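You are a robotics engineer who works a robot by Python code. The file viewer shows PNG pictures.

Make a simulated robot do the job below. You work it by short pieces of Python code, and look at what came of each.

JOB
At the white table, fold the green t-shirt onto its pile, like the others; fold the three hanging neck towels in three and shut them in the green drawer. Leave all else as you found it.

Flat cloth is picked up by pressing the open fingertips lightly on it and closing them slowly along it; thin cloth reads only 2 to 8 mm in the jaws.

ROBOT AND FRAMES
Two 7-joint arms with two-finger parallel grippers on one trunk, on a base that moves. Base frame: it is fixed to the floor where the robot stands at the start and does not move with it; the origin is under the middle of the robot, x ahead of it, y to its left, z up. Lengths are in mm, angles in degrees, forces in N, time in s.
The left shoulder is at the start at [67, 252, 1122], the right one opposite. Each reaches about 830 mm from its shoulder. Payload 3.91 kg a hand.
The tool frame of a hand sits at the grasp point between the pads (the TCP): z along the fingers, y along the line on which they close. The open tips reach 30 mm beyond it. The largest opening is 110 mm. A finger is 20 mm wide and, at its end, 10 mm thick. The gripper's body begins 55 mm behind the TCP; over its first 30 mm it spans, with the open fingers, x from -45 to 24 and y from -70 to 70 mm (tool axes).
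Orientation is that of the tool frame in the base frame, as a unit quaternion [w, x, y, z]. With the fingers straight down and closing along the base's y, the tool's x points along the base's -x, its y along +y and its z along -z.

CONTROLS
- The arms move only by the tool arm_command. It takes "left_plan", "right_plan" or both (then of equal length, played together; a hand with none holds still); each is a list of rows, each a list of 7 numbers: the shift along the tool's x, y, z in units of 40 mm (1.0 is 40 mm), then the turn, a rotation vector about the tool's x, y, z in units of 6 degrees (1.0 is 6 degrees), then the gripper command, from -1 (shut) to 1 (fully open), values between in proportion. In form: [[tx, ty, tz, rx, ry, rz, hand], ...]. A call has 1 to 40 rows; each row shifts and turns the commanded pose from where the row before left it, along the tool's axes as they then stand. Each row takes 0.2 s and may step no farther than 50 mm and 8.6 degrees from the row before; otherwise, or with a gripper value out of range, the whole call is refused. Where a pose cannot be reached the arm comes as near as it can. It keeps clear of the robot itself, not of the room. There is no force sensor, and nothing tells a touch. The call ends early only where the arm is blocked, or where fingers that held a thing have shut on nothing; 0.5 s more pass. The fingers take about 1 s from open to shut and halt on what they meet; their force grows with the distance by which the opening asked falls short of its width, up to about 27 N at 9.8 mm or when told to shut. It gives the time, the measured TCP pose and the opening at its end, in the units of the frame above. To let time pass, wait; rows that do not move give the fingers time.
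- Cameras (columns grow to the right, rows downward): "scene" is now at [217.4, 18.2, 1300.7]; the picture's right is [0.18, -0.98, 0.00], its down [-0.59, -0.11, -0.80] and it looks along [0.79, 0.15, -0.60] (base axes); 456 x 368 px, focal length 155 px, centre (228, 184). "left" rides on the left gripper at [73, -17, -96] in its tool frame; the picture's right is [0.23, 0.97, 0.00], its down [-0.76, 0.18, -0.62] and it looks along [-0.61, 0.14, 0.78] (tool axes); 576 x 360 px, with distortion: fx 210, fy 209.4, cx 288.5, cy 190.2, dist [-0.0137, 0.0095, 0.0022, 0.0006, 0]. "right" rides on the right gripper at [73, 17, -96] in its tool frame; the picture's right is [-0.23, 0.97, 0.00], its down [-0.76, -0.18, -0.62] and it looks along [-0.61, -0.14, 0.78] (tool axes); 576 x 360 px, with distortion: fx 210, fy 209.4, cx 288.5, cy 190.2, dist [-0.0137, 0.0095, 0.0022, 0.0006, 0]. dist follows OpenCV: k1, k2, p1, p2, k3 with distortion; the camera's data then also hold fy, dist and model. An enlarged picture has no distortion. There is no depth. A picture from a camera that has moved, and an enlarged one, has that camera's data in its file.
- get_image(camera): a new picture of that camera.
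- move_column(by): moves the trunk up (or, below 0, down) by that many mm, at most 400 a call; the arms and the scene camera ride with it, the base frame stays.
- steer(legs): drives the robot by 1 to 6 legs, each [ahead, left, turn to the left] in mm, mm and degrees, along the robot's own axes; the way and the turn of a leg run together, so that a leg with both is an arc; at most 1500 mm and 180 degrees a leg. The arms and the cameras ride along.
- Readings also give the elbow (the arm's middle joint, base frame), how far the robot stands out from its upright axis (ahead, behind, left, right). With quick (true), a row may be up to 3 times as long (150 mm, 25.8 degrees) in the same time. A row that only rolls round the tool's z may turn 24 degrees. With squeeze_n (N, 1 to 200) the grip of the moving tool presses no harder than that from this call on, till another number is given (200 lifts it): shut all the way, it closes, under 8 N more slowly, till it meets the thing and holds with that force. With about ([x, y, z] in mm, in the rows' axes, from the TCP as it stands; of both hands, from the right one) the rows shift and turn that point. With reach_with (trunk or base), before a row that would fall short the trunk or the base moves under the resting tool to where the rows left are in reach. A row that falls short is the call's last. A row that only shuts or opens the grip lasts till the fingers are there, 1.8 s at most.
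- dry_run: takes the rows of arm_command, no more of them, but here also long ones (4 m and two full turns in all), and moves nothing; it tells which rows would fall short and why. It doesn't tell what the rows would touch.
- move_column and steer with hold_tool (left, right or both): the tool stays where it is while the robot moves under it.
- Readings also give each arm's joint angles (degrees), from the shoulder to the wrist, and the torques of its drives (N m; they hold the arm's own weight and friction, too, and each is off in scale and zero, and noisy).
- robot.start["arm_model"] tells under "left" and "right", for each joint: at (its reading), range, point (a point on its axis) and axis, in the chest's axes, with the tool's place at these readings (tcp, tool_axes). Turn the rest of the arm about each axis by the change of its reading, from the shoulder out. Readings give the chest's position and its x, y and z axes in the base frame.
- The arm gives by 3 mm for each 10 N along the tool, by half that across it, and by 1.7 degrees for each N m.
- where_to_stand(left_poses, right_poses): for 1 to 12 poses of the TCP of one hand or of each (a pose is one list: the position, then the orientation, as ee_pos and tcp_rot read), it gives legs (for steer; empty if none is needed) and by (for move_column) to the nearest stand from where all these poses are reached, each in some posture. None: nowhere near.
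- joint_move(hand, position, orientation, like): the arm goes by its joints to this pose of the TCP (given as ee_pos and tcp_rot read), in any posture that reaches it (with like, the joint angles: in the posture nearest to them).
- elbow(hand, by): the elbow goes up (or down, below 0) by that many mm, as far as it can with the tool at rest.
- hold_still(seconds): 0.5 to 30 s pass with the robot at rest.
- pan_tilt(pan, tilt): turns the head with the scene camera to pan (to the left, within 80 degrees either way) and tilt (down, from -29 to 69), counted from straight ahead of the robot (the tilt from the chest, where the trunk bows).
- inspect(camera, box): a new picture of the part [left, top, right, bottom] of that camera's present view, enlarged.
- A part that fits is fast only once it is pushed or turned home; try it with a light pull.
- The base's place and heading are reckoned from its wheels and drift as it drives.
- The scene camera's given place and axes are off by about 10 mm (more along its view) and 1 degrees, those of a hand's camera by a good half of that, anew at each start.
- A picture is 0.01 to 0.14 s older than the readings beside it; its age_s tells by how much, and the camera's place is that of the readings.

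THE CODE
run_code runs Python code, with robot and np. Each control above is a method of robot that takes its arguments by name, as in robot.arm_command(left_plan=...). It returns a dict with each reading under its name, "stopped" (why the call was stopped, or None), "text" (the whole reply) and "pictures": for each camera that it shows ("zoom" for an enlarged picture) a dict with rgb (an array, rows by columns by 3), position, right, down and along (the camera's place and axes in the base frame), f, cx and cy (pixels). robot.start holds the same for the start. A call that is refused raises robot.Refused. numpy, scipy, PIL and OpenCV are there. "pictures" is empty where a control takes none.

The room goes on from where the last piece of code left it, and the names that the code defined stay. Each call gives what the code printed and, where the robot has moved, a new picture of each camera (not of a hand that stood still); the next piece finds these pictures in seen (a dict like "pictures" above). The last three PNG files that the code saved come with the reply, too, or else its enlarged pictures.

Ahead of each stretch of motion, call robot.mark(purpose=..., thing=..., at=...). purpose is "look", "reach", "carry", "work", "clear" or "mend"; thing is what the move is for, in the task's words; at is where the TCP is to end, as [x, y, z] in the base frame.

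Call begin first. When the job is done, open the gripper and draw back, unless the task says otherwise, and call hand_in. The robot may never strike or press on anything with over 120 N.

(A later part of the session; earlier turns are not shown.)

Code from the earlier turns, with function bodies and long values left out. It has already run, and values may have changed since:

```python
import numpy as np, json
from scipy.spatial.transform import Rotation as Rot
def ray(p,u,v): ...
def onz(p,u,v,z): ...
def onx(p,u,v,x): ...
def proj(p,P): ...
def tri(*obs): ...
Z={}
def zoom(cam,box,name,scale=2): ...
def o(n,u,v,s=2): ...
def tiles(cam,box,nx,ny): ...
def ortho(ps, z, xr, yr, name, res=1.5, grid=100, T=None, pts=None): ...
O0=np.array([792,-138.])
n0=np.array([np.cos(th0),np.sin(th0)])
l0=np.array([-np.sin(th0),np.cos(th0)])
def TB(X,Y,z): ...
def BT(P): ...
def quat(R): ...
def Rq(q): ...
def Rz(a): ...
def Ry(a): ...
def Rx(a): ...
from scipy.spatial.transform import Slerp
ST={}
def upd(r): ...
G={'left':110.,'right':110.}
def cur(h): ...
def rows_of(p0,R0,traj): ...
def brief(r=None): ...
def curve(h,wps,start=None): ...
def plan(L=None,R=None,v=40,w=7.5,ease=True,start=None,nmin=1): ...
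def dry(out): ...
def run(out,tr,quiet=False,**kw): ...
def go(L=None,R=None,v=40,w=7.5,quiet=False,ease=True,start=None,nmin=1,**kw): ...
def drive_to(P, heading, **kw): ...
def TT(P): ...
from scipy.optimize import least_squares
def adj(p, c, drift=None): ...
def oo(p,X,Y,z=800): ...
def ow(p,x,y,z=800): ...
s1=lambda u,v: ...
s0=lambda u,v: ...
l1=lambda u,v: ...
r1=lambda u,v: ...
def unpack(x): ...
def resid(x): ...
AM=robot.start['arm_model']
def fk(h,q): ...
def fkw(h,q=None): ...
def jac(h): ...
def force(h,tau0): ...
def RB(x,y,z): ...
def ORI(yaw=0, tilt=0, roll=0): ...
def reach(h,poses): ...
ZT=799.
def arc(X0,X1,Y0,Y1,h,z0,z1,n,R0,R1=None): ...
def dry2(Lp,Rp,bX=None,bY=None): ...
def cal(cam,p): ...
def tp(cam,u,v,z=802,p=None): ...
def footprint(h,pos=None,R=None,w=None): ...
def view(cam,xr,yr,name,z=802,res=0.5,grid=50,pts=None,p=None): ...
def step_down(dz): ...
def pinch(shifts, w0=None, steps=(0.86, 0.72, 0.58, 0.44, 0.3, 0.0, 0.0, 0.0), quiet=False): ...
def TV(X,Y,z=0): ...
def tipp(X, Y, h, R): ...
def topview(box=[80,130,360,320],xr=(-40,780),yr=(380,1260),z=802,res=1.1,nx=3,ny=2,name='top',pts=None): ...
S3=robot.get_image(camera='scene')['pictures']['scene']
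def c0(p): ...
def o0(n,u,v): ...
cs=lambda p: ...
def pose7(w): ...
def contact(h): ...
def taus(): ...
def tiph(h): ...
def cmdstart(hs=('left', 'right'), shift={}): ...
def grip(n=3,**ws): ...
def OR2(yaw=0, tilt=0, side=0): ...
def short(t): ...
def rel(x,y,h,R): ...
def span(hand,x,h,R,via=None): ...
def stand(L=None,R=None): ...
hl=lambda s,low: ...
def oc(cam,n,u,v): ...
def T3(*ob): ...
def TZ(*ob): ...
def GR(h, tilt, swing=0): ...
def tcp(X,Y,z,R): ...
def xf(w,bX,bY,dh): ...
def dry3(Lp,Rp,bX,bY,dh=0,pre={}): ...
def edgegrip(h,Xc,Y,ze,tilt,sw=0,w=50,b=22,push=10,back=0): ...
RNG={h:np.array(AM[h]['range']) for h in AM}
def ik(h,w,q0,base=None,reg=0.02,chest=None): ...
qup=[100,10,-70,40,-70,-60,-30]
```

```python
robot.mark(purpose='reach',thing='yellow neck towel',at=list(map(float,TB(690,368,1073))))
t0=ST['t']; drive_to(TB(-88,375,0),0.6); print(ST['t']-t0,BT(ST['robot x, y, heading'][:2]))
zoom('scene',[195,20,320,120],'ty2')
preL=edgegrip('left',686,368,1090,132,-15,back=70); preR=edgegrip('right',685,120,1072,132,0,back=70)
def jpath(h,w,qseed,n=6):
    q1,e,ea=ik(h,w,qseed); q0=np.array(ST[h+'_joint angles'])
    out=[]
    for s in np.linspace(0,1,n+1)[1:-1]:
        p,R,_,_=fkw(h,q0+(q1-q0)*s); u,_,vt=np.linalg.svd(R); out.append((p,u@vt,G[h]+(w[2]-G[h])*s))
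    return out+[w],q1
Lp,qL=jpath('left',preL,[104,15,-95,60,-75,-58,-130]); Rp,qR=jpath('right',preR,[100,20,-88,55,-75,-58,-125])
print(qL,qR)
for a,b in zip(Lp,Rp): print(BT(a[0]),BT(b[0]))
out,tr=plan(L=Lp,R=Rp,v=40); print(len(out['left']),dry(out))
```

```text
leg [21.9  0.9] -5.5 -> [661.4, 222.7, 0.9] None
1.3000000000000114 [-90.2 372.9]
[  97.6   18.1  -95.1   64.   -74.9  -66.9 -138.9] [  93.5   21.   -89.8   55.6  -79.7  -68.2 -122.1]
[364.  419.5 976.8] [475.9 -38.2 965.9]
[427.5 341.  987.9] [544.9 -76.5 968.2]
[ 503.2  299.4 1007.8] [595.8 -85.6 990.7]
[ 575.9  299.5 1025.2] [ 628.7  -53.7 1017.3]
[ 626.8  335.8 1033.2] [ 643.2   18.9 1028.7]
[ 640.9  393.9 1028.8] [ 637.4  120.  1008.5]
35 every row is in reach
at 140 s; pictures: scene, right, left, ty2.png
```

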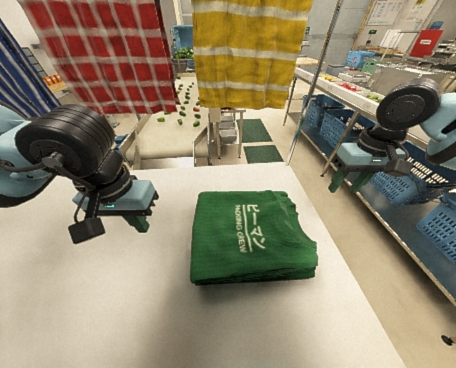

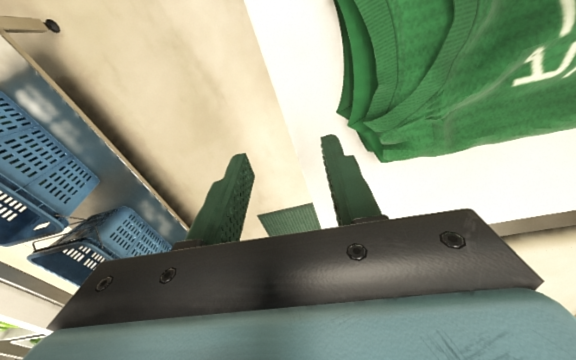

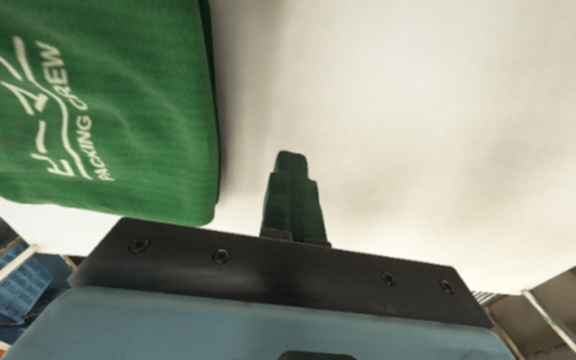

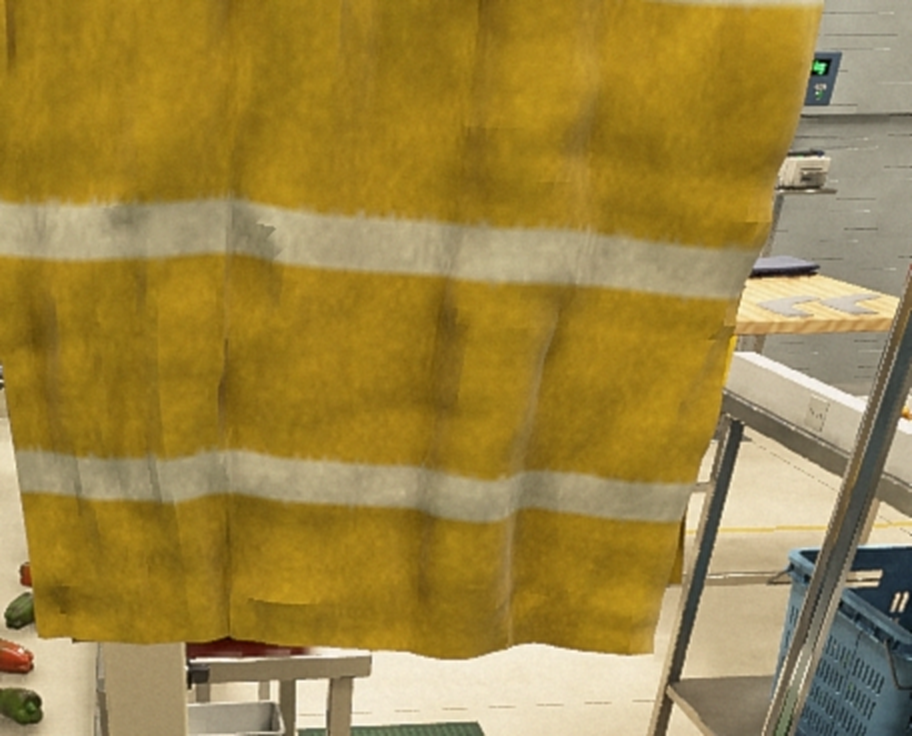

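```python
def edgegrip(h,Xc,Y,ze,tilt,sw=0,w=50,b=22,push=10,back=0):
    R=GR(h,tilt,sw); y=R[:,1]*(1 if R[2,1]<0 else -1)
    U=TB(Xc+push-back,Y,ze+b)
    return (U+y*w/2-R[:,2]*30,R,w)
BOX={'table':((-19,737),(-2,1237),(770,799)),'pile':((222,522),(80,435),(799,872)),'postR':((694,718),(-3,21),(799,1370)),'postL':((702,726),(1212,1236),(799,1370)),'rail':((698,724),(0,1236),(1345,1372))}
def BTv(P): P=np.atleast_2d(P); d=P[:,:2]-O0; return np.c_[d@n0,d@l0,P[:,2]]
def boxd(P,b):
    lo=np.array([x[0] for x in b]);hi=np.array([x[1] for x in b]); return np.linalg.norm(np.maximum(0,np.maximum(lo-P,P-hi)),axis=1)
def handpts(h,p,R,w):
    s=-1 if h=='left' else 1
    pts=[((a,sg*(w/2+c),z),0) for a in(-10,10) for sg in(-1,1) for c in(0,11) for z in(30,0,-50)]
    pts+=[((a,y,z),0) for a in(-45,24) for y in(-70,0,70) for z in(-55,-85,-110)]
    pts+=[((73,17*s,-96),32),((0,0,-140),45),((0,0,-190),62)]
    return np.array([p+R@np.array(a,float) for a,_ in pts]),np.array([r for _,r in pts])
def clear(tr,boxes=None):
    res={}
    for h,t in tr.items():
        for k,b in (boxes or BOX).items():
            ds=[]
            for p,R,w in t:
                P,r=handpts(h,p,R,w); ds.append((boxd(BTv(P),b)-r).min())
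            if min(ds)<60: res[h+':'+k]=(int(min(ds)),int(np.argmin(ds)))
    return res
preL=edgegrip('left',686,368,1090,128,-15,back=70); preR=edgegrip('right',685,120,1072,128,0,back=70)
Lp,qL=jpath('left',preL,[104,15,-95,60,-75,-58,-130]); Rp,qR=jpath('right',preR,[100,20,-88,55,-75,-58,-125])
def straight(h,path,lift=0):
    p0=cur(h)[0];p1=path[-1][0];n=len(path)
    return [(p0+(p1-p0)*(i+1)/n+[0,0,lift*np.sin(np.pi*(i+1)/n)],)+tuple(w[1:]) for i,w in enumerate(path)]
for nm,(a,b) in dict(jj=(Lp,Rp),js=(Lp,straight('right',Rp,10)),ss=(straight('left',Lp,10),straight('right',Rp,10))).items():
    out,tr=plan(L=a,R=b,v=40); print(nm,len(out['left']),short(dry(out)),clear(tr))
```

```text
jj 36 OK {'left:pile': (27, 35), 'right:pile': (4, 35), 'right:postR': (24, 27)}
js 36 OK {'left:pile': (27, 35), 'right:pile': (4, 35)}
ss 36 OK {'left:pile': (27, 35), 'right:pile': (4, 35)}
at 140 s; pictures: scene
```

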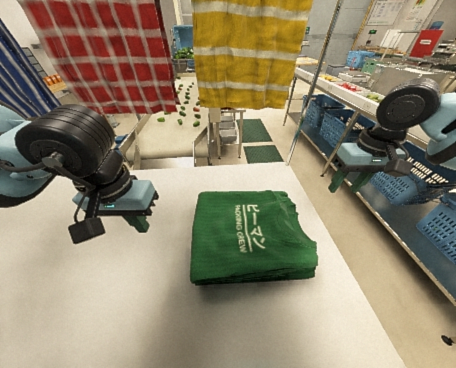

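```python
preL=edgegrip('left',686,368,1090,124,-15,back=55); preR=edgegrip('right',685,120,1072,122,0,back=55)
Lp,qL=jpath('left',preL,[104,15,-95,60,-75,-58,-130]); Rp,qR=jpath('right',preR,[100,20,-88,55,-75,-58,-125])
out,tr=plan(L=straight('left',Lp,10),R=straight('right',Rp,10),v=40,w=8.2); d=dry(out); print(len(out['left']),d,clear(tr))
if 'every row' in d:
    run(out,tr)
```

```text
34 every row is in reach {'left:pile': (38, 33), 'right:pile': (22, 33)}
left err [-0.4  0.3  0.5] ang 0.2
right err [-0.2 -0.2  0.3] ang 0.2
left [1377.5  305.  1075.6] w 50.0 q [  78.3   14.2  -52.5   77.9  -83.4  -37.  -163.4] tau [14.2 -1.1  4.1  6.4 -0.5 -0.3 -0.1] elb [990.  537.2 929. ]
right [1402.6   50.  1057.2] w 48.3 q [ 119.3   25.5 -124.1   76.6  -43.6  -75.4 -126.3] tau [21.   1.8  6.5 -2.7 -0.3 -0.8  0. ] elb [1046.1 -145.9 1115. ]
t 147.7 base [661.5, 222.7, 0.9] chest [711.6, 222.1, 1133.8] stopped None
at 148 s; pictures: scene, right, left
```

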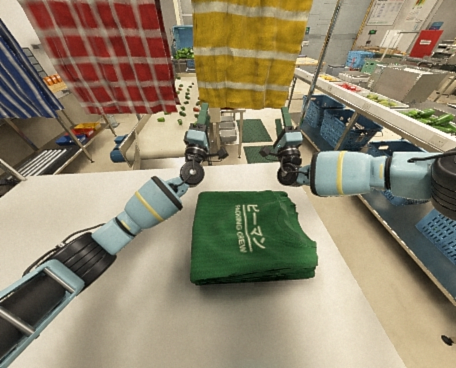

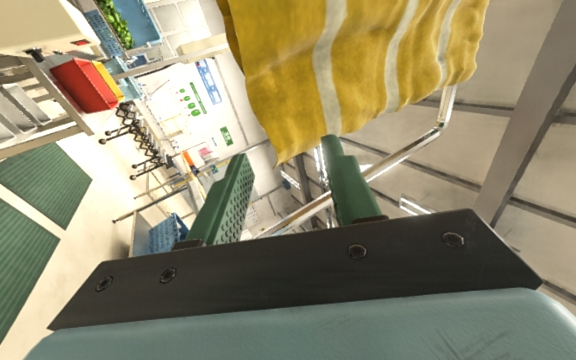

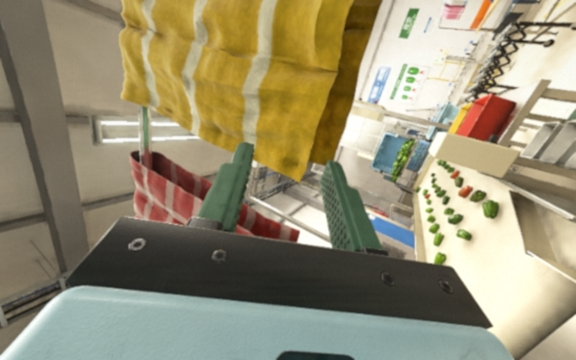

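```python
zoom('left',[220,0,420,200],'gl');zoom('right',[190,0,390,200],'gr');zoom('scene',[190,70,310,140],'a')
for k in('left','right'): print(k,BT(cal(k,seen[k])['position']))
```

```text
left [ 527.9  331.1 1026.5]
right [ 538.5  192.8 1020.7]
at 148 s; pictures: gl.png, gr.png, a.png
```

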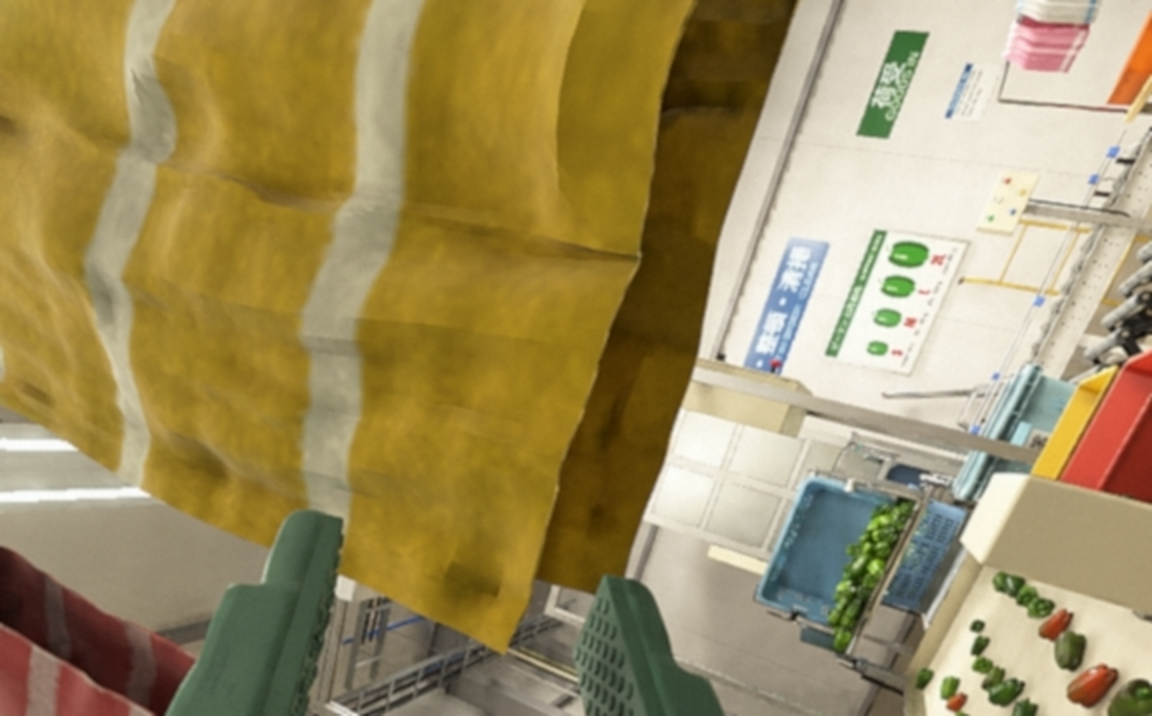

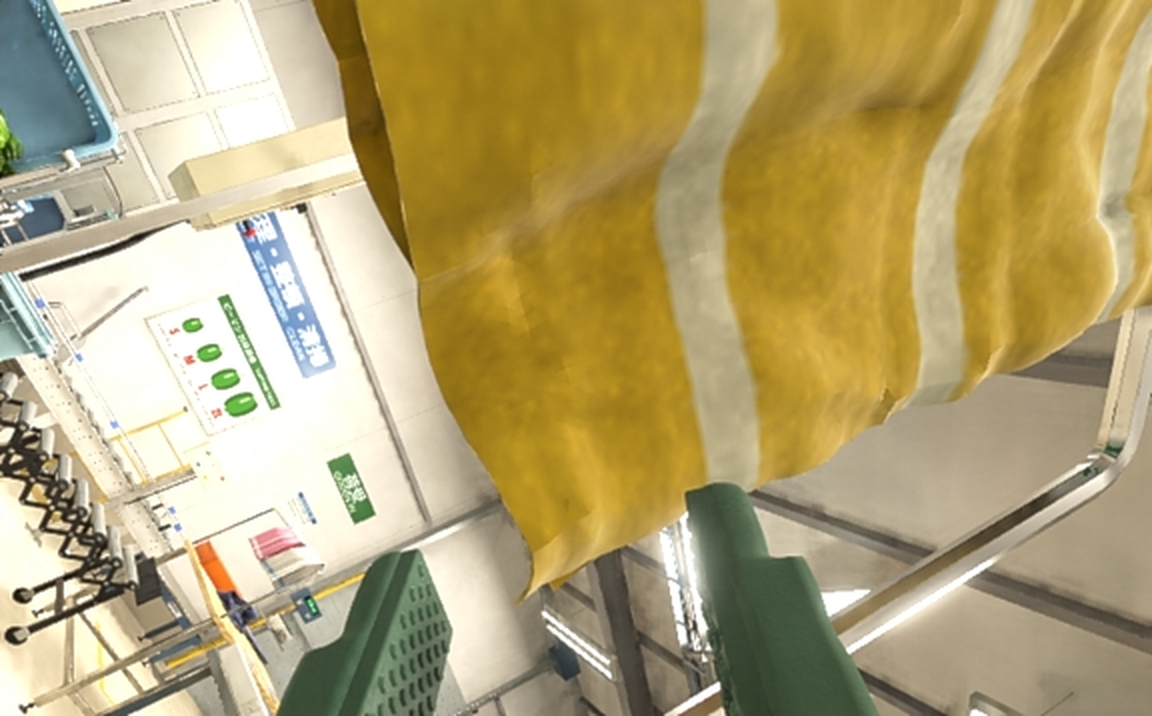

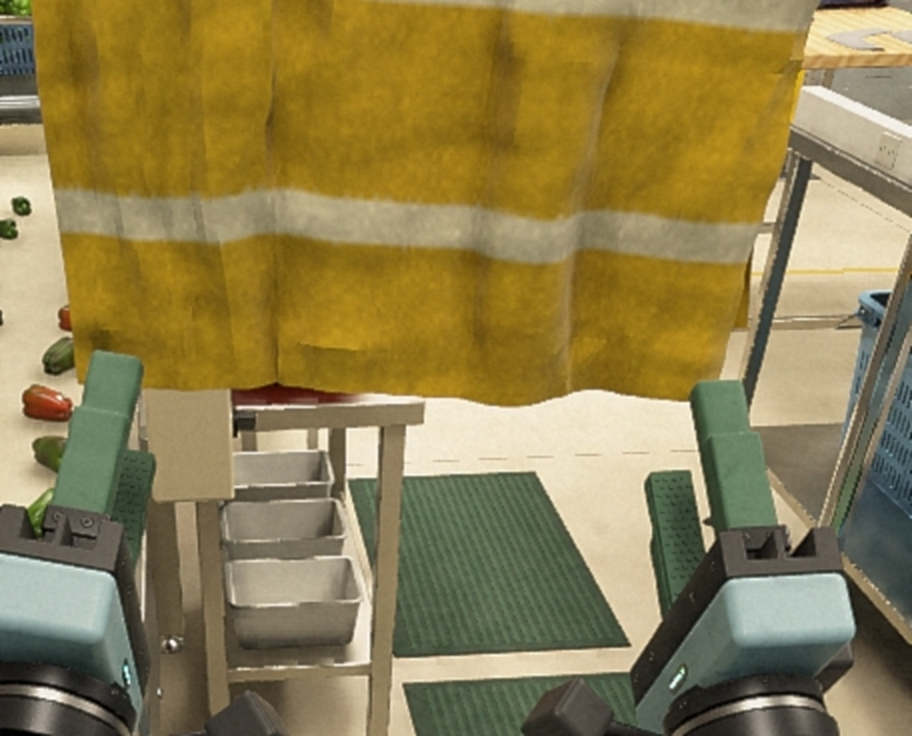

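```python
print('front L',TZ(oc('left','gl',504,653),oc('scene','a',78,382)), TZ(oc('left','gl',504,653),oc('scene','ty2',38,637)))
print('kink L',TZ(oc('left','gl',639,258),oc('scene','a',277,384)))
print('front R',TZ(oc('right','gr',515,603),oc('scene','ty2',653,654)))
print('back R',TZ(oc('right','gr',553,588),oc('scene','ty2',682,583)))
print('kink R',TZ(oc('right','gr',418,280),oc('scene','a',572,391)))
print('back L kink',TZ(oc('left','gl',718,250),(cal('left',Z['gl']),*o('gl',718,250)[1:]))[1] if False else '')
# edge points at the grip places: intersect scene edge rays with the hand camera's edge curve
def edgepts(cam,name,curve,sname,spts):
    t=np.linspace(0,len(curve)-1,120); c=np.array(curve,float); cu=np.c_[np.interp(t,range(len(c)),c[:,0]),np.interp(t,range(len(c)),c[:,1])]
    for sp in spts:
        best=min(((lambda r:(r[1][0]+r[1][1],r[0]))(tri_raw(oc(cam,name,*q),oc('scene',sname,*sp))) for q in cu),key=lambda a:a[0])
        print(sp,BT(best[1]),round(best[0],2))
def tri_raw(*obs):
    A=np.zeros((3,3));b=np.zeros(3);rs=[]
    for p,u,v in obs:
        o_,d=ray(p,u,v);M=np.eye(3)-np.outer(d,d);A+=M;b+=M@o_;rs.append((o_,d))
    X=np.linalg.solve(A,b); return X,[float(np.linalg.norm(np.cross(X-o_,d))) for o_,d in rs]
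edgepts('left','gl',[(504,653),(530,590),(557,490),(590,390),(610,320),(639,258)],'ty2',[(70,639),(100,642),(140,642)])
edgepts('right','gr',[(515,603),(530,555),(495,490),(450,410),(425,340),(418,280)],'ty2',[(635,654),(615,653),(590,651)])
```

```text
front L (array([ 684.1,  390.4, 1092.2]), [0.8, 0.8]) (array([ 683.7,  390.3, 1092. ]), [0.7, 0.7])
kink L (array([ 687. ,  302.9, 1087.5]), [1.3, 1.3])
front R (array([ 691.1,   96. , 1071.2]), [3.2, 3.2])
back R (array([ 720. ,   76.8, 1093.9]), [3.3, 3.3])
kink R (array([ 693.6,  167.7, 1075.6]), [4.6, 4.6])
back L kink 
(70, 639) [ 685.3  375.2 1090.4] 0.22
(100, 642) [ 682.7  361.7 1089.4] 0.07
(140, 642) [ 682.2  343.2 1088.8] 0.26
(635, 654) [ 688.   103.1 1071.6] 0.2
(615, 653) [ 681.2  116.  1074.9] 0.01
(590, 651) [ 686.5  126.4 1074.4] 0.25
at 148 s; pictures: none, as the robot has not moved
```

```python
gL=edgegrip('left',683,366,1090,130,-15,w=46,b=23,push=7); gR=edgegrip('right',683,120,1074,127,0,w=46,b=23,push=8)
out,tr=plan(L=[gL],R=[gR],v=16); d=dry(out); print(len(out['left']),d,clear(tr))
if 'every row' in d:
    run(out,tr)
    zoom('left',[200,60,400,230],'gl',1);zoom('right',[190,60,390,230],'gr',1)
```

```text
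5 every row is in reach {'left:pile': (27, 4), 'right:pile': (12, 4), 'right:postR': (56, 4)}
left err [-0.  -0.1 -0.6] ang 0.2
right err [ 0.3 -0.3  0.4] ang 0.2
left [1429.4  308.3 1076.2] w 47.0 q [  88.4    8.8  -60.3   53.9 -100.6  -43.6 -137.4] tau [15.7 -0.6  4.2  5.6 -0.4 -0.5 -0.1] elb [1021.9  504.   974. ]
right [1455.9   55.7 1061. ] w 45.1 q [ 113.7   15.2 -122.6   51.4  -48.   -70.1 -115. ] tau [22.5  1.7  4.9 -4.1 -0.  -0.7 -0.1] elb [1060.   -88.  1084.1]
t 149.3 base [661.5, 222.7, 0.9] chest [711.6, 222.1, 1133.8] stopped None
at 150 s; pictures: scene, right, left, gl.png, gr.png
```

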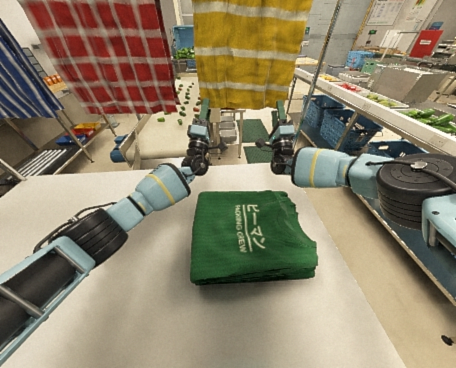

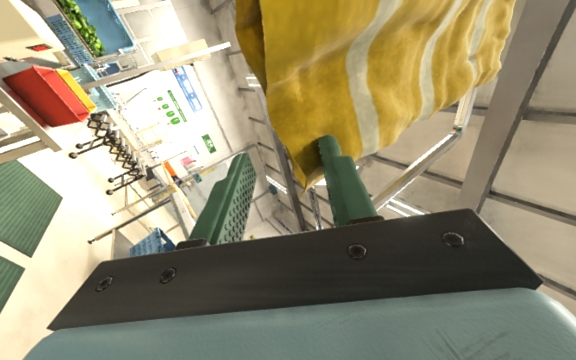

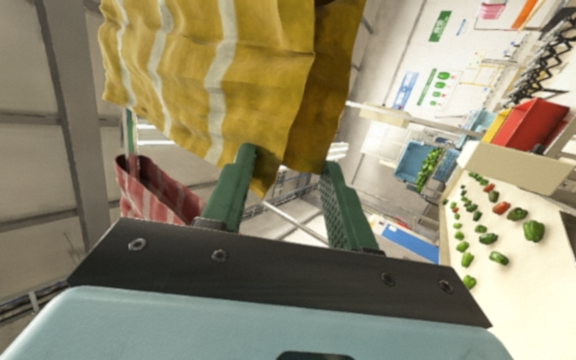

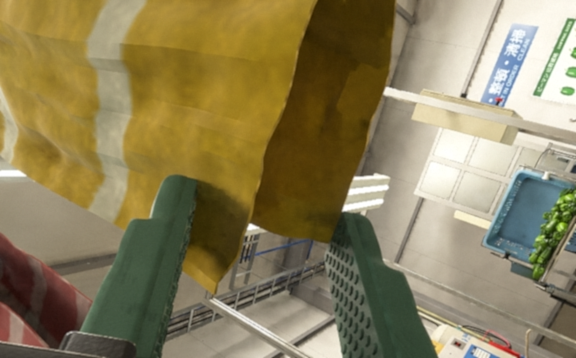

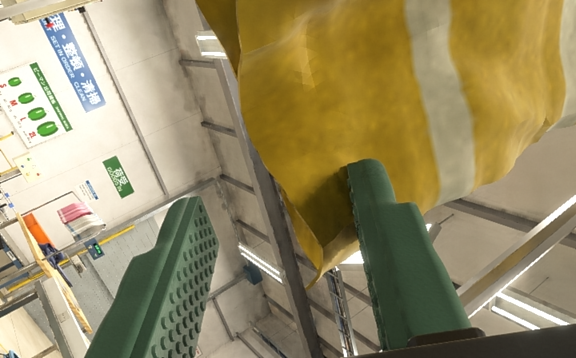

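```python
def upvec(h): R=cur(h)[1]; return R[:,1]*(1 if R[2,1]>0 else -1)
pinch({h:upvec(h)*21 for h in('left','right')},steps=(0.75,0.5,0.28,0.,0.,0.))
zoom('left',[200,60,400,230],'gl',1);zoom('right',[190,60,390,230],'gr',1)
```

```text
left [1416.6  308.1 1091.8] w 2.7 q [  86.6   11.   -57.5   61.6  -97.1  -40.7 -144.4] tau [16.  -2.1  4.   5.2 -0.5 -0.6 -0. ] elb [1017.1  516.9  966. ]
right [1443.5   54.1 1077. ] w 1.9 q [ 116.4   18.5 -122.    59.1  -47.4  -71.7 -118.8] tau [21.8  1.6  5.7 -3.7 -0.  -0.8 -0.1] elb [1057.  -107.2 1100. ]
t 150.9 base [661.5, 222.7, 0.9] chest [711.8, 221.9, 1133.8] stopped None
at 151 s; pictures: scene, right, left, gl.png, gr.png
```

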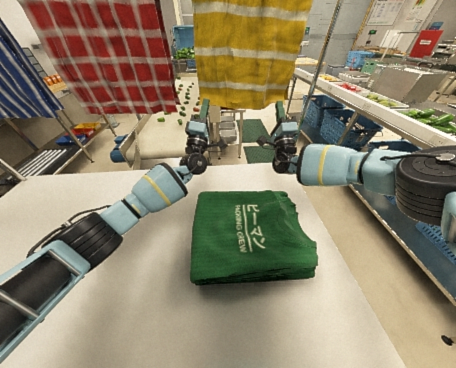

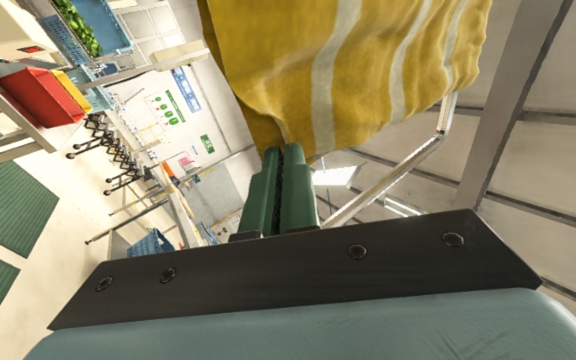

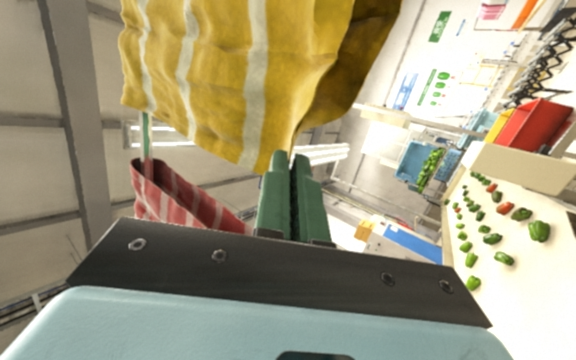

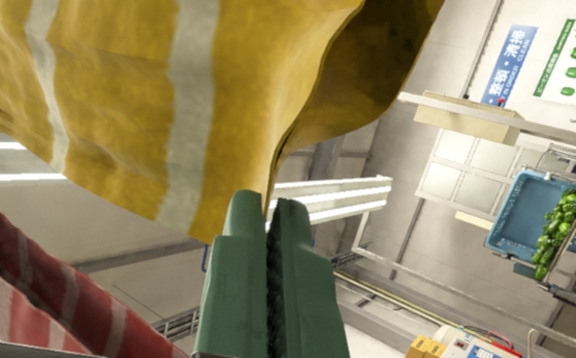

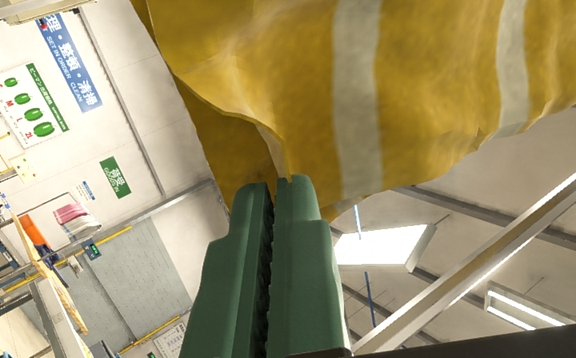

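```python
robot.mark(purpose='carry',thing='yellow neck towel: off the rail',at=list(map(float,TB(560,366,1540))))
def shifted(h,dX,dY,dz,R=None): 
    p,Rr=cur(h); return (p+TV(dX,dY,dz),Rr if R is None else R)
out,tr=plan(L=[shifted('left',-70,0,22)],R=[shifted('right',-70,0,28)],v=22); d=dry(out); print(d)
if 'every row' in d:
    run(out,tr)
    zoom('left',[160,0,440,230],'gl');zoom('right',[150,0,430,230],'gr')
```

```text
every row is in reach
left err [-0.8 -0.2  0.2] ang 0.0
right err [-0.7  0.8  0.3] ang 0.1
left [1346.2  300.2 1114. ] w 2.7 q [  77.3   15.3  -50.8   85.4  -84.8  -37.3 -168. ] tau [13.2 -1.1  4.2  6.1 -0.5 -0.3 -0.1] elb [986.  543.2 925.1]
right [1373.2   47.2 1105.3] w 1.9 q [ 123.6   29.5 -123.    85.5  -45.5  -79.9 -130.2] tau [19.1  0.6  7.  -2.4 -0.3 -0.6  0.1] elb [1037.  -167.2 1137.9]
t 152.6 base [661.5, 222.7, 0.9] chest [711.8, 222.1, 1133.4] stopped None
at 153 s; pictures: scene, right, left, gl.png, gr.png
```

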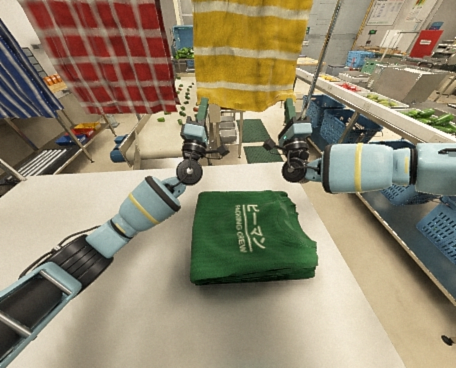

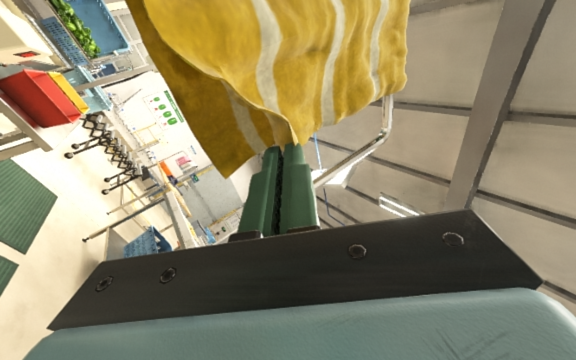

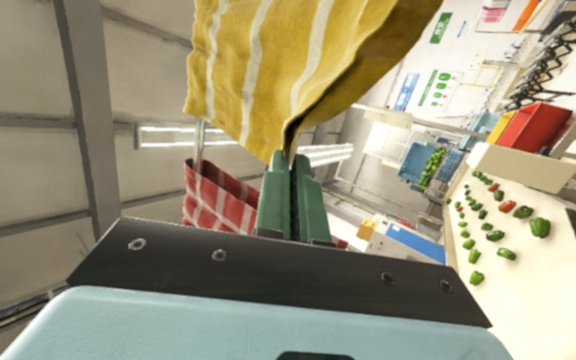

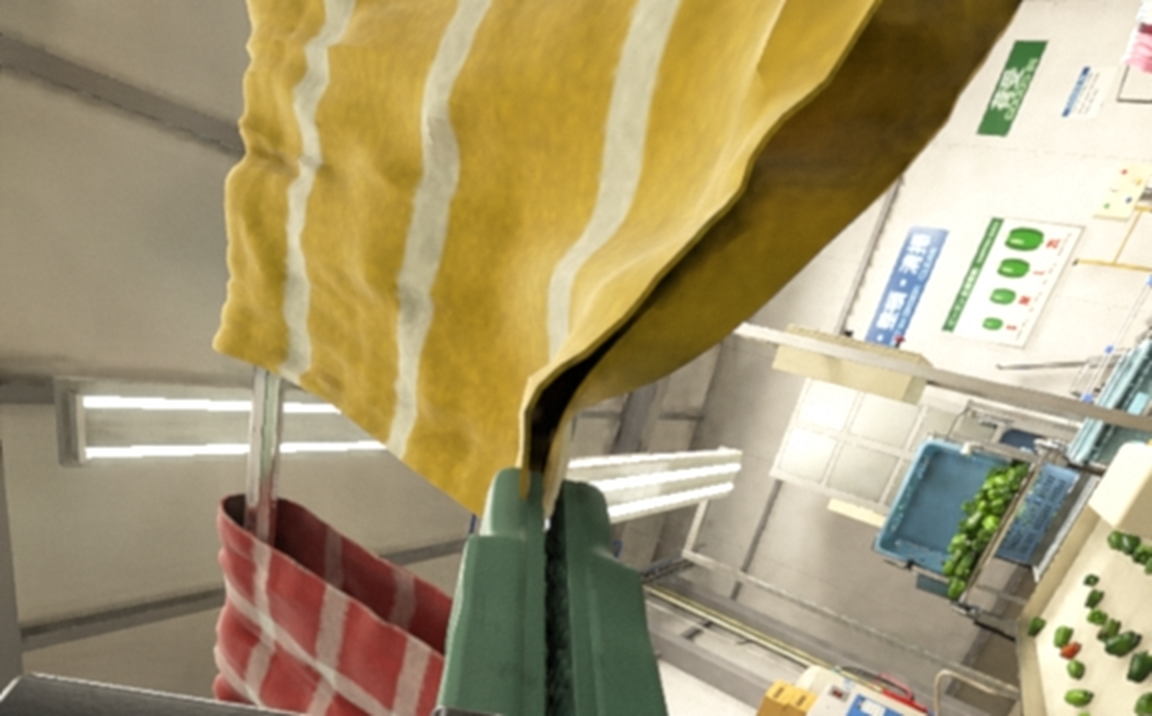

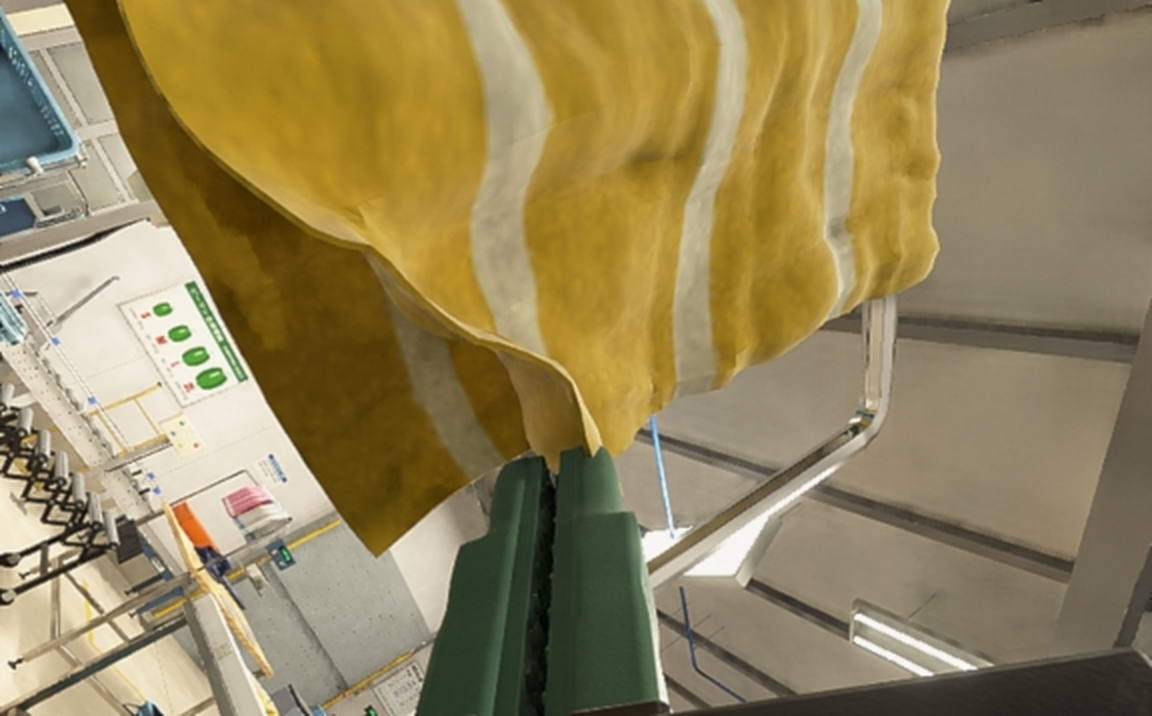

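```python
robot.mark(purpose='mend',thing='yellow neck towel: left hand caught both layers, grip anew',at=list(map(float,TB(660,366,1085))))
grip(2,left=30)
p,R=cur('left')
go(L=[(p-R[:,2]*25+[0,0,-12],R,28)],v=16)
upd(robot.hold_still(seconds=0.8))
zoom('left',[200,0,440,220],'gl');zoom('scene',[180,60,310,140],'a')
```

```text
left err [ 0.1 -0.8  0.4] ang 0.0
left [1327.3  303.9 1087. ] w 29.7 q [  73.4   17.2  -51.8   88.5  -87.4  -39.5 -166.7] tau [13.2 -0.9  4.3  6.1 -0.8 -0.4 -0. ] elb [970.  554.1 910. ]
right [1373.4   47.2 1105.1] w 1.9 q [ 123.6   29.5 -123.    85.4  -45.5  -79.9 -130.2] tau [19.5  1.4  7.  -2.7 -0.3 -0.6 -0. ] elb [1037.  -167.2 1137.9]
t 155.5 base [661.5, 222.7, 0.9] chest [711.7, 222.0, 1133.4] stopped None
at 157 s; pictures: scene, left, gl.png, a.png
```

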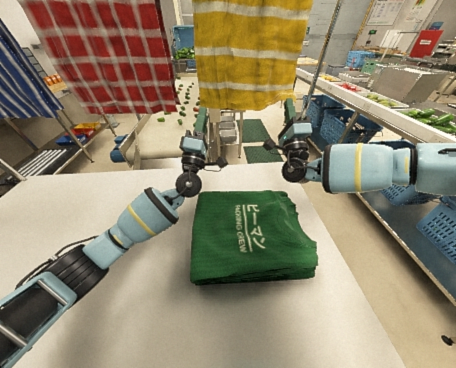

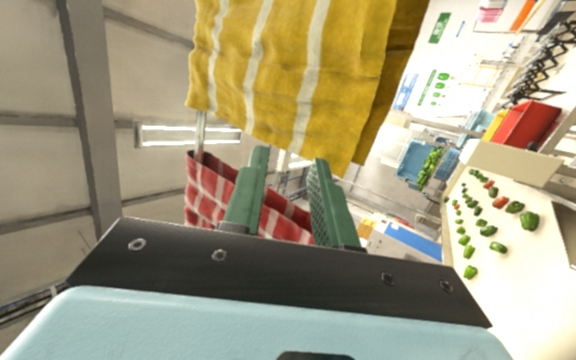

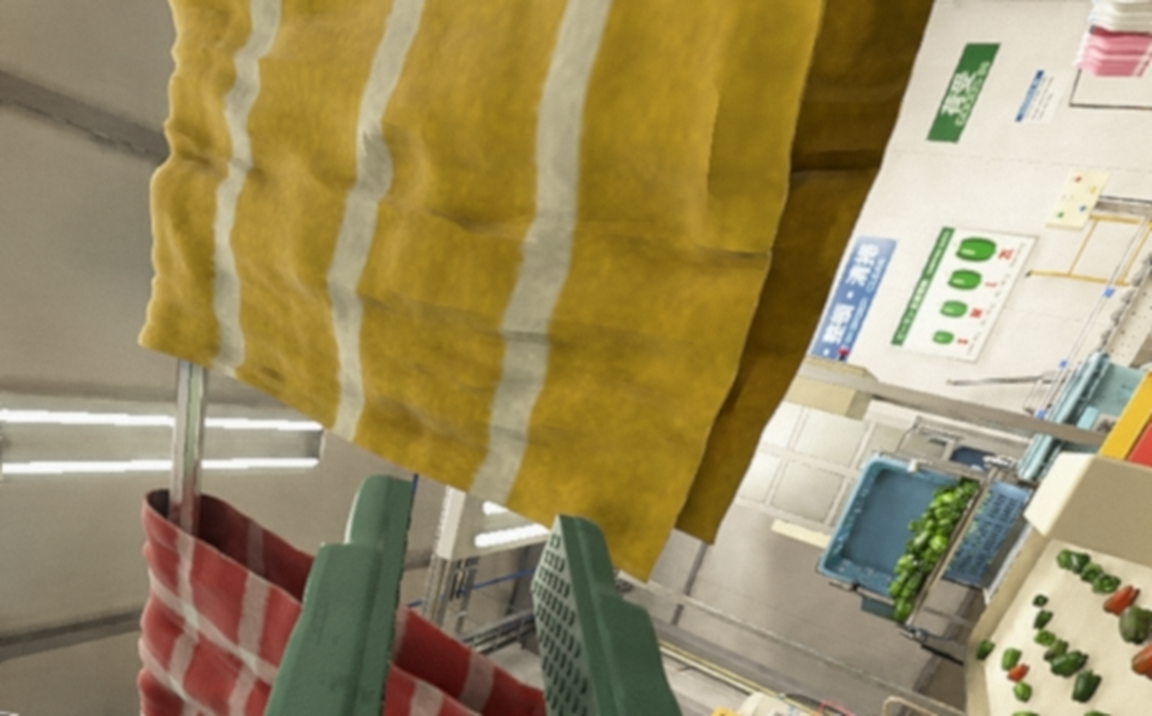

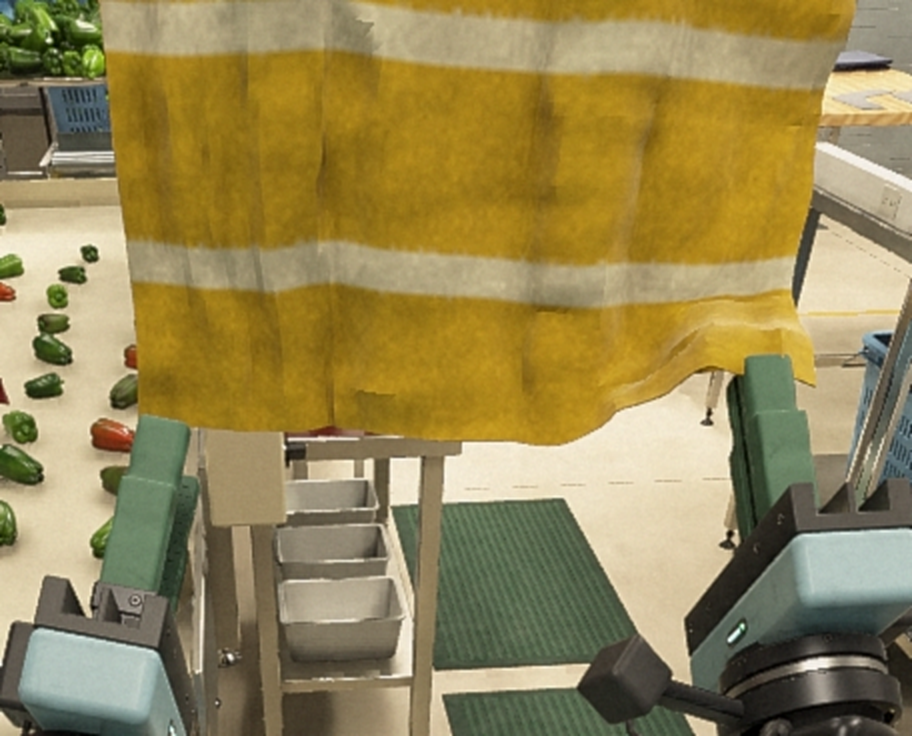

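```python
print('kink L',TZ(oc('left','gl',768,256),oc('scene','a',331,428)))
edgepts('left','gl',[(647,581),(680,510),(705,440),(730,380),(755,300),(768,256)],'a',[(195,428),(230,430),(270,432)])
```

```text
kink L (array([ 674.1,  301. , 1086.6]), [0.7, 0.7])
(195, 428) [ 678.7  364.9 1087.6] 0.34
(230, 430) [ 676.2  348.4 1086.8] 0.07
(270, 432) [ 675.   329.5 1085.5] 0.13
at 157 s; pictures: none, as the robot has not moved
```

```python
gL=edgegrip('left',679,365,1088,132,-15,w=28,b=22,push=3)
pre=(gL[0]-gL[1][:,2]*38,gL[1],28)
out,tr=plan(L=[pre,gL],v=16); d=dry(out); print(len(out['left']),d,clear(tr))
if 'every row' in d:
    run(out,tr,quiet=True)
    zoom('left',[200,60,400,230],'gl',1)
    pinch({'left':upvec('left')*10},steps=(0.5,0.,0.,0.))
    zoom('left',[200,60,400,230],'gl2',1)
```

```text
8 every row is in reach {'left:pile': (-1, 4)}
left [1410.3  304.9 1087.1] w 1.9 q [  85.6   10.4  -57.    61.2 -100.9  -42.3 -142.5] tau [15.7 -1.4  3.8  5.1 -0.6 -0.6 -0. ] elb [1014.1  513.9  960. ]
right [1373.5   47.2 1105.1] w 1.9 q [ 123.6   29.5 -123.    85.4  -45.5  -79.9 -130.2] tau [19.7  2.   7.4 -2.3 -0.3 -0.5 -0.1] elb [1037.  -167.2 1137.9]
t 161.7 base [661.5, 222.7, 0.9] chest [711.8, 222.0, 1133.4] stopped None
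at 162 s; pictures: scene, left, gl.png, gl2.png
```

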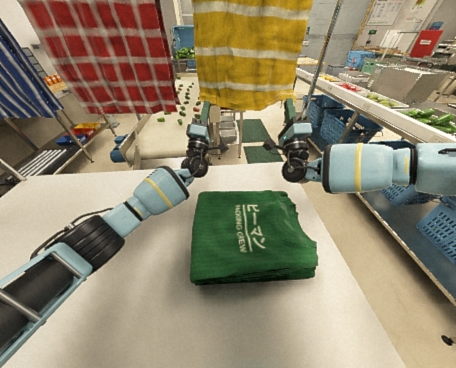

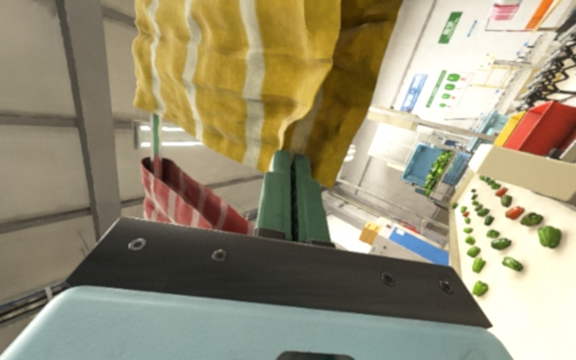

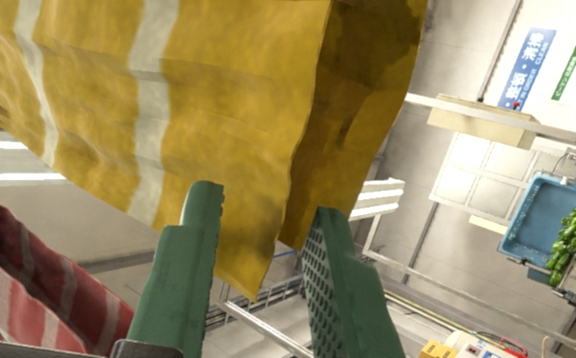

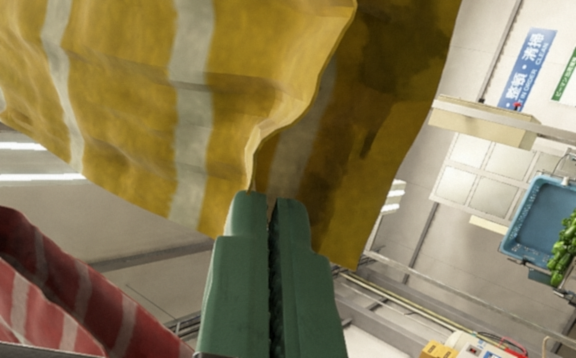

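```python
robot.mark(purpose='carry',thing='yellow neck towel: off the rail, clear of the pile',at=list(map(float,TB(500,365,1540))))
for h in('left','right'): print(h,tiph(h)+[0,0,ZT])
def tipz(X,Y,z,R): return tipp(X,Y,z-ZT,R)
for tls in((122,115,110,105),(125,125,125,125),(115,100,95,90)):
    pts=[(600,1150),(535,1270),(500,1410),(510,1550)]
    Lp=[tipz(x,366,z+6,GR('left',t,-15)) for (x,z),t in zip(pts,tls)]; Rp=[tipz(x,119,z-6,GR('right',t,0)) for (x,z),t in zip(pts,tls)]
    out,tr=plan(L=Lp,R=Rp,v=38); print(tls,len(out['left']),short(dry(out)))
```

```text
left [ 684.8  364.6 1106.4]
right [ 622.2  120.2 1123.2]
(122, 115, 110, 105) 16 left hand would fall short: row 13, 14, 15, 16 (row 13: joint 1, 7 at its end (1 is at the shoulder); short by 25.0 mm and 1.0 degrees; another posture of the arm reaches
(125, 125, 125, 125) 15 OK
(115, 100, 95, 90) 16 left hand would fall short: row 11, 12, 13, 14, 15, 16 (row 11: joint 1, 7 at its end (1 is at the shoulder); short by 18.0 mm and 1.0 degrees; another posture of the arm
at 162 s; pictures: scene
```

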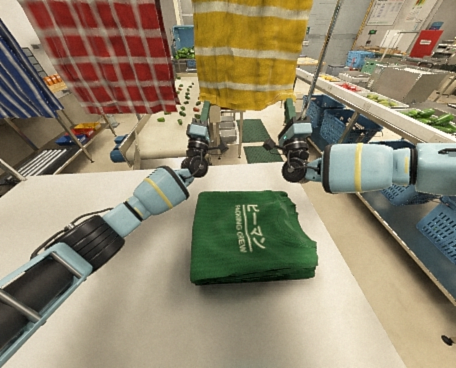

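```python
pts=[(600,1150),(535,1270),(500,1410),(510,1550)]
Lp=[tipz(x,366,z+6,GR('left',125,-15)) for (x,z) in pts]; Rp=[tipz(x,119,z-6,GR('right',125,0)) for (x,z) in pts]
def follow(h,ws,q,base=None,n=4,start=None):
    prev=start; 
    for w in ws:
        for s in np.linspace(0,1,n+1)[1:]:
            ww=w if prev is None else (prev[0]+(w[0]-prev[0])*s,Slerp([0,1],Rot.from_matrix([prev[1],w[1]]))(s).as_matrix())
            q,e,ea=ik(h,ww,q,base)
            if prev is None: break
        print('  ',h,np.round(BT(w[0])),np.round(q),e,ea); prev=w
    return q
down=[(420,1500,120),(380,1300,100),(300,1100,75),(200,950,50),(110,830,40),(300,850,0)]
for h,P_,Y in(('left',Lp,845),('right',Rp,595)):
    q=follow(h,P_[-1:],ST[h+'_joint angles'],start=cur(h))
    ws=[tipz(x,Y,z,GR(h,t,0)) for x,z,t in down]
    follow(h,ws,q,base=(-330,720,0))
L2=[tipz(x,845,z,GR('left',t,0)) for x,z,t in down];R2=[tipz(x,595,z,GR('right',t,0)) for x,z,t in down]
print(short(dry3(L2,None,-330,720,0,pre={'left':Lp})));print(short(dry3(None,R2,-330,720,0,pre={'right':Rp})))
```

```text
left [ 486.  374. 1539.] [ 168.   23. -104.   90.    6.  -54. -170.] 3.6 3.2
   left [ 394.  845. 1485.] [ 155.   17. -107.   65.    3.  -46. -166.] 0.0 0.0
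   left [ 350.  845. 1295.] [ 152.   28. -112.   98.   14.  -64. -167.] 0.0 0.0
   left [ 271.  845. 1108.] [ 146.   33. -116.  120.   27.  -75. -163.] 0.0 0.0
   left [177. 845. 969.] [ 138.   33. -118.  131.   41.  -78. -159.] 0.0 0.0
   left [ 91. 845. 853.] [ 124.   29. -125.  137.   32.  -83. -148.] 0.0 0.0
   left [300. 845. 880.] [ 144.   11. -145.   96.   82.  -35. -170.] 30.9 28.7
   right [ 485.  119. 1527.] [ 168.   39. -107.   95.    4.  -49. -166.] 0.0 0.0
   right [ 394.  595. 1485.] [ 156.   16. -108.   64.    3.  -46. -165.] 0.0 0.0
   right [ 350.  595. 1295.] [ 153.   27. -113.   98.   15.  -64. -166.] 0.0 0.0
   right [ 271.  595. 1108.] [ 147.   32. -117.  120.   28.  -75. -162.] 0.0 0.0
   right [177. 595. 969.] [ 139.   32. -119.  131.   41.  -77. -158.] 0.0 0.0
   right [ 91. 595. 853.] [ 125.   27. -126.  137.   33.  -83. -147.] 0.0 0.0
   right [300. 595. 880.] [ 144.   10. -145.   95.   82.  -35. -170.] 30.9 28.7
left hand would fall short: row 10 (row 10: joint 3, 7 at its end (1 is at the shoulder); short by 108.0 mm and 21.0 degrees; another posture of the arm reaches the last 
right hand would fall short: row 10 (row 10: joint 3, 7 at its end (1 is at the shoulder); short by 109.0 mm and 21.0 degrees; another posture of the arm reaches the last
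at 162 s; pictures: scene
```

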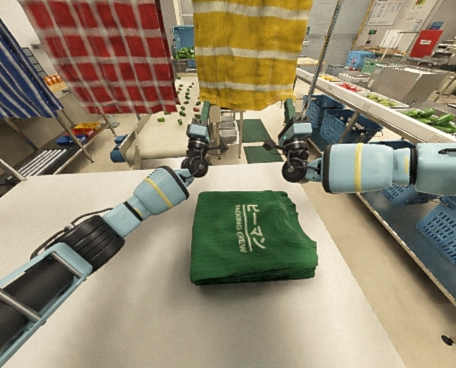

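```python
pts=[(600,1150),(540,1270),(505,1410),(515,1548)]
Lp=[tipz(x+dx,366,z+4,GR('left',t,-15)) for (x,z),dx,t in zip(pts,(20,8,0,0),(130,128,128,128))]; Rp=[tipz(x-dx,119,z-4,GR('right',126,0)) for (x,z),dx in zip(pts,(15,5,0,0))]
out,tr=plan(L=Lp,R=Rp,v=36); d=dry(out); print(len(out['left']),d)
if 'every row' in d:
    run(out,tr)
```

```text
16 every row is in reach
left err [-1.4  1.4 -0.2] ang 0.3
right err [ 0.9 -0.7  0.6] ang 0.3
left [1238.8  288.9 1534. ] w 1.9 q [ 166.9   23.5 -103.6   90.5    4.3  -54.7 -172.5] tau [11.4  0.2  4.4 -4.9 -0.9 -0.3 -0.1] elb [ 937.2  582.8 1359. ]
right [1267.6   33.4 1527. ] w 1.9 q [ 166.5   38.5 -106.1   93.6    2.   -49.1 -165.2] tau [14.6 -2.2  6.5 -5.1 -0.5 -0.2  0.2] elb [ 926.1 -212.1 1327.9]
t 165.6 base [661.5, 222.7, 0.9] chest [711.7, 222.0, 1133.8] stopped None
at 166 s; pictures: scene, right, left
```

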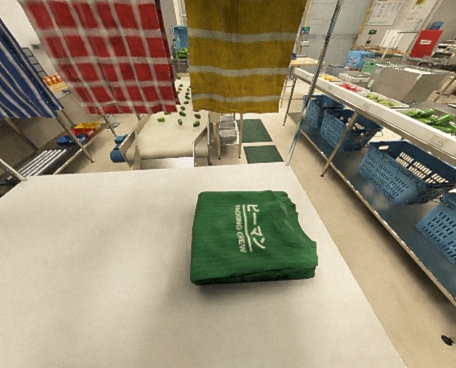

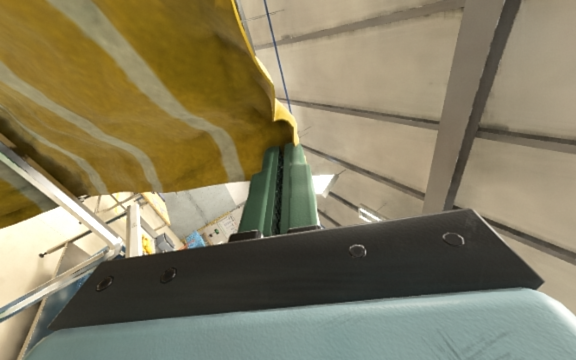

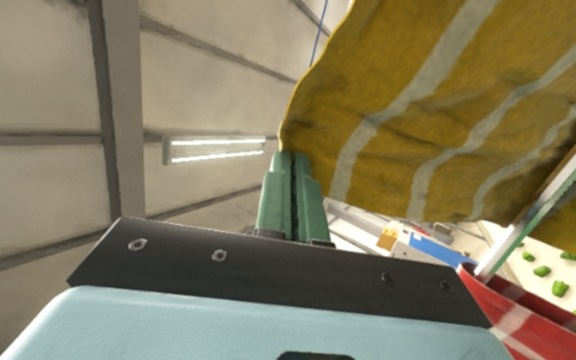

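```python
b=BT(ST['robot x, y, heading'][:2])
drive_to(TB(-465,b[1],0),ST['robot x, y, heading'][2]); brief()
```

```text
leg [-373.2  -35.3] 0.0 -> [288.4, 178.7, 0.3] None
left [ 865.2  244.6 1534. ] w 1.9 q [ 166.8   23.6 -103.6   90.6    4.1  -54.8 -172.5] tau [11.4 -0.   4.2 -5.  -0.7 -0.2 -0.1] elb [ 565.9  541.2 1358.9]
right [ 891.6  -11.3 1527.3] w 1.9 q [ 166.5   38.5 -106.1   93.7    2.   -49.2 -165.2] tau [14.4 -2.3  6.7 -5.1 -0.3 -0.2 -0.1] elb [ 549.1 -254.  1328. ]
t 169.5 base [288.4, 178.7, 0.3] chest [337.7, 180.6, 1133.9] stopped None
at 170 s; pictures: scene, right, left
```

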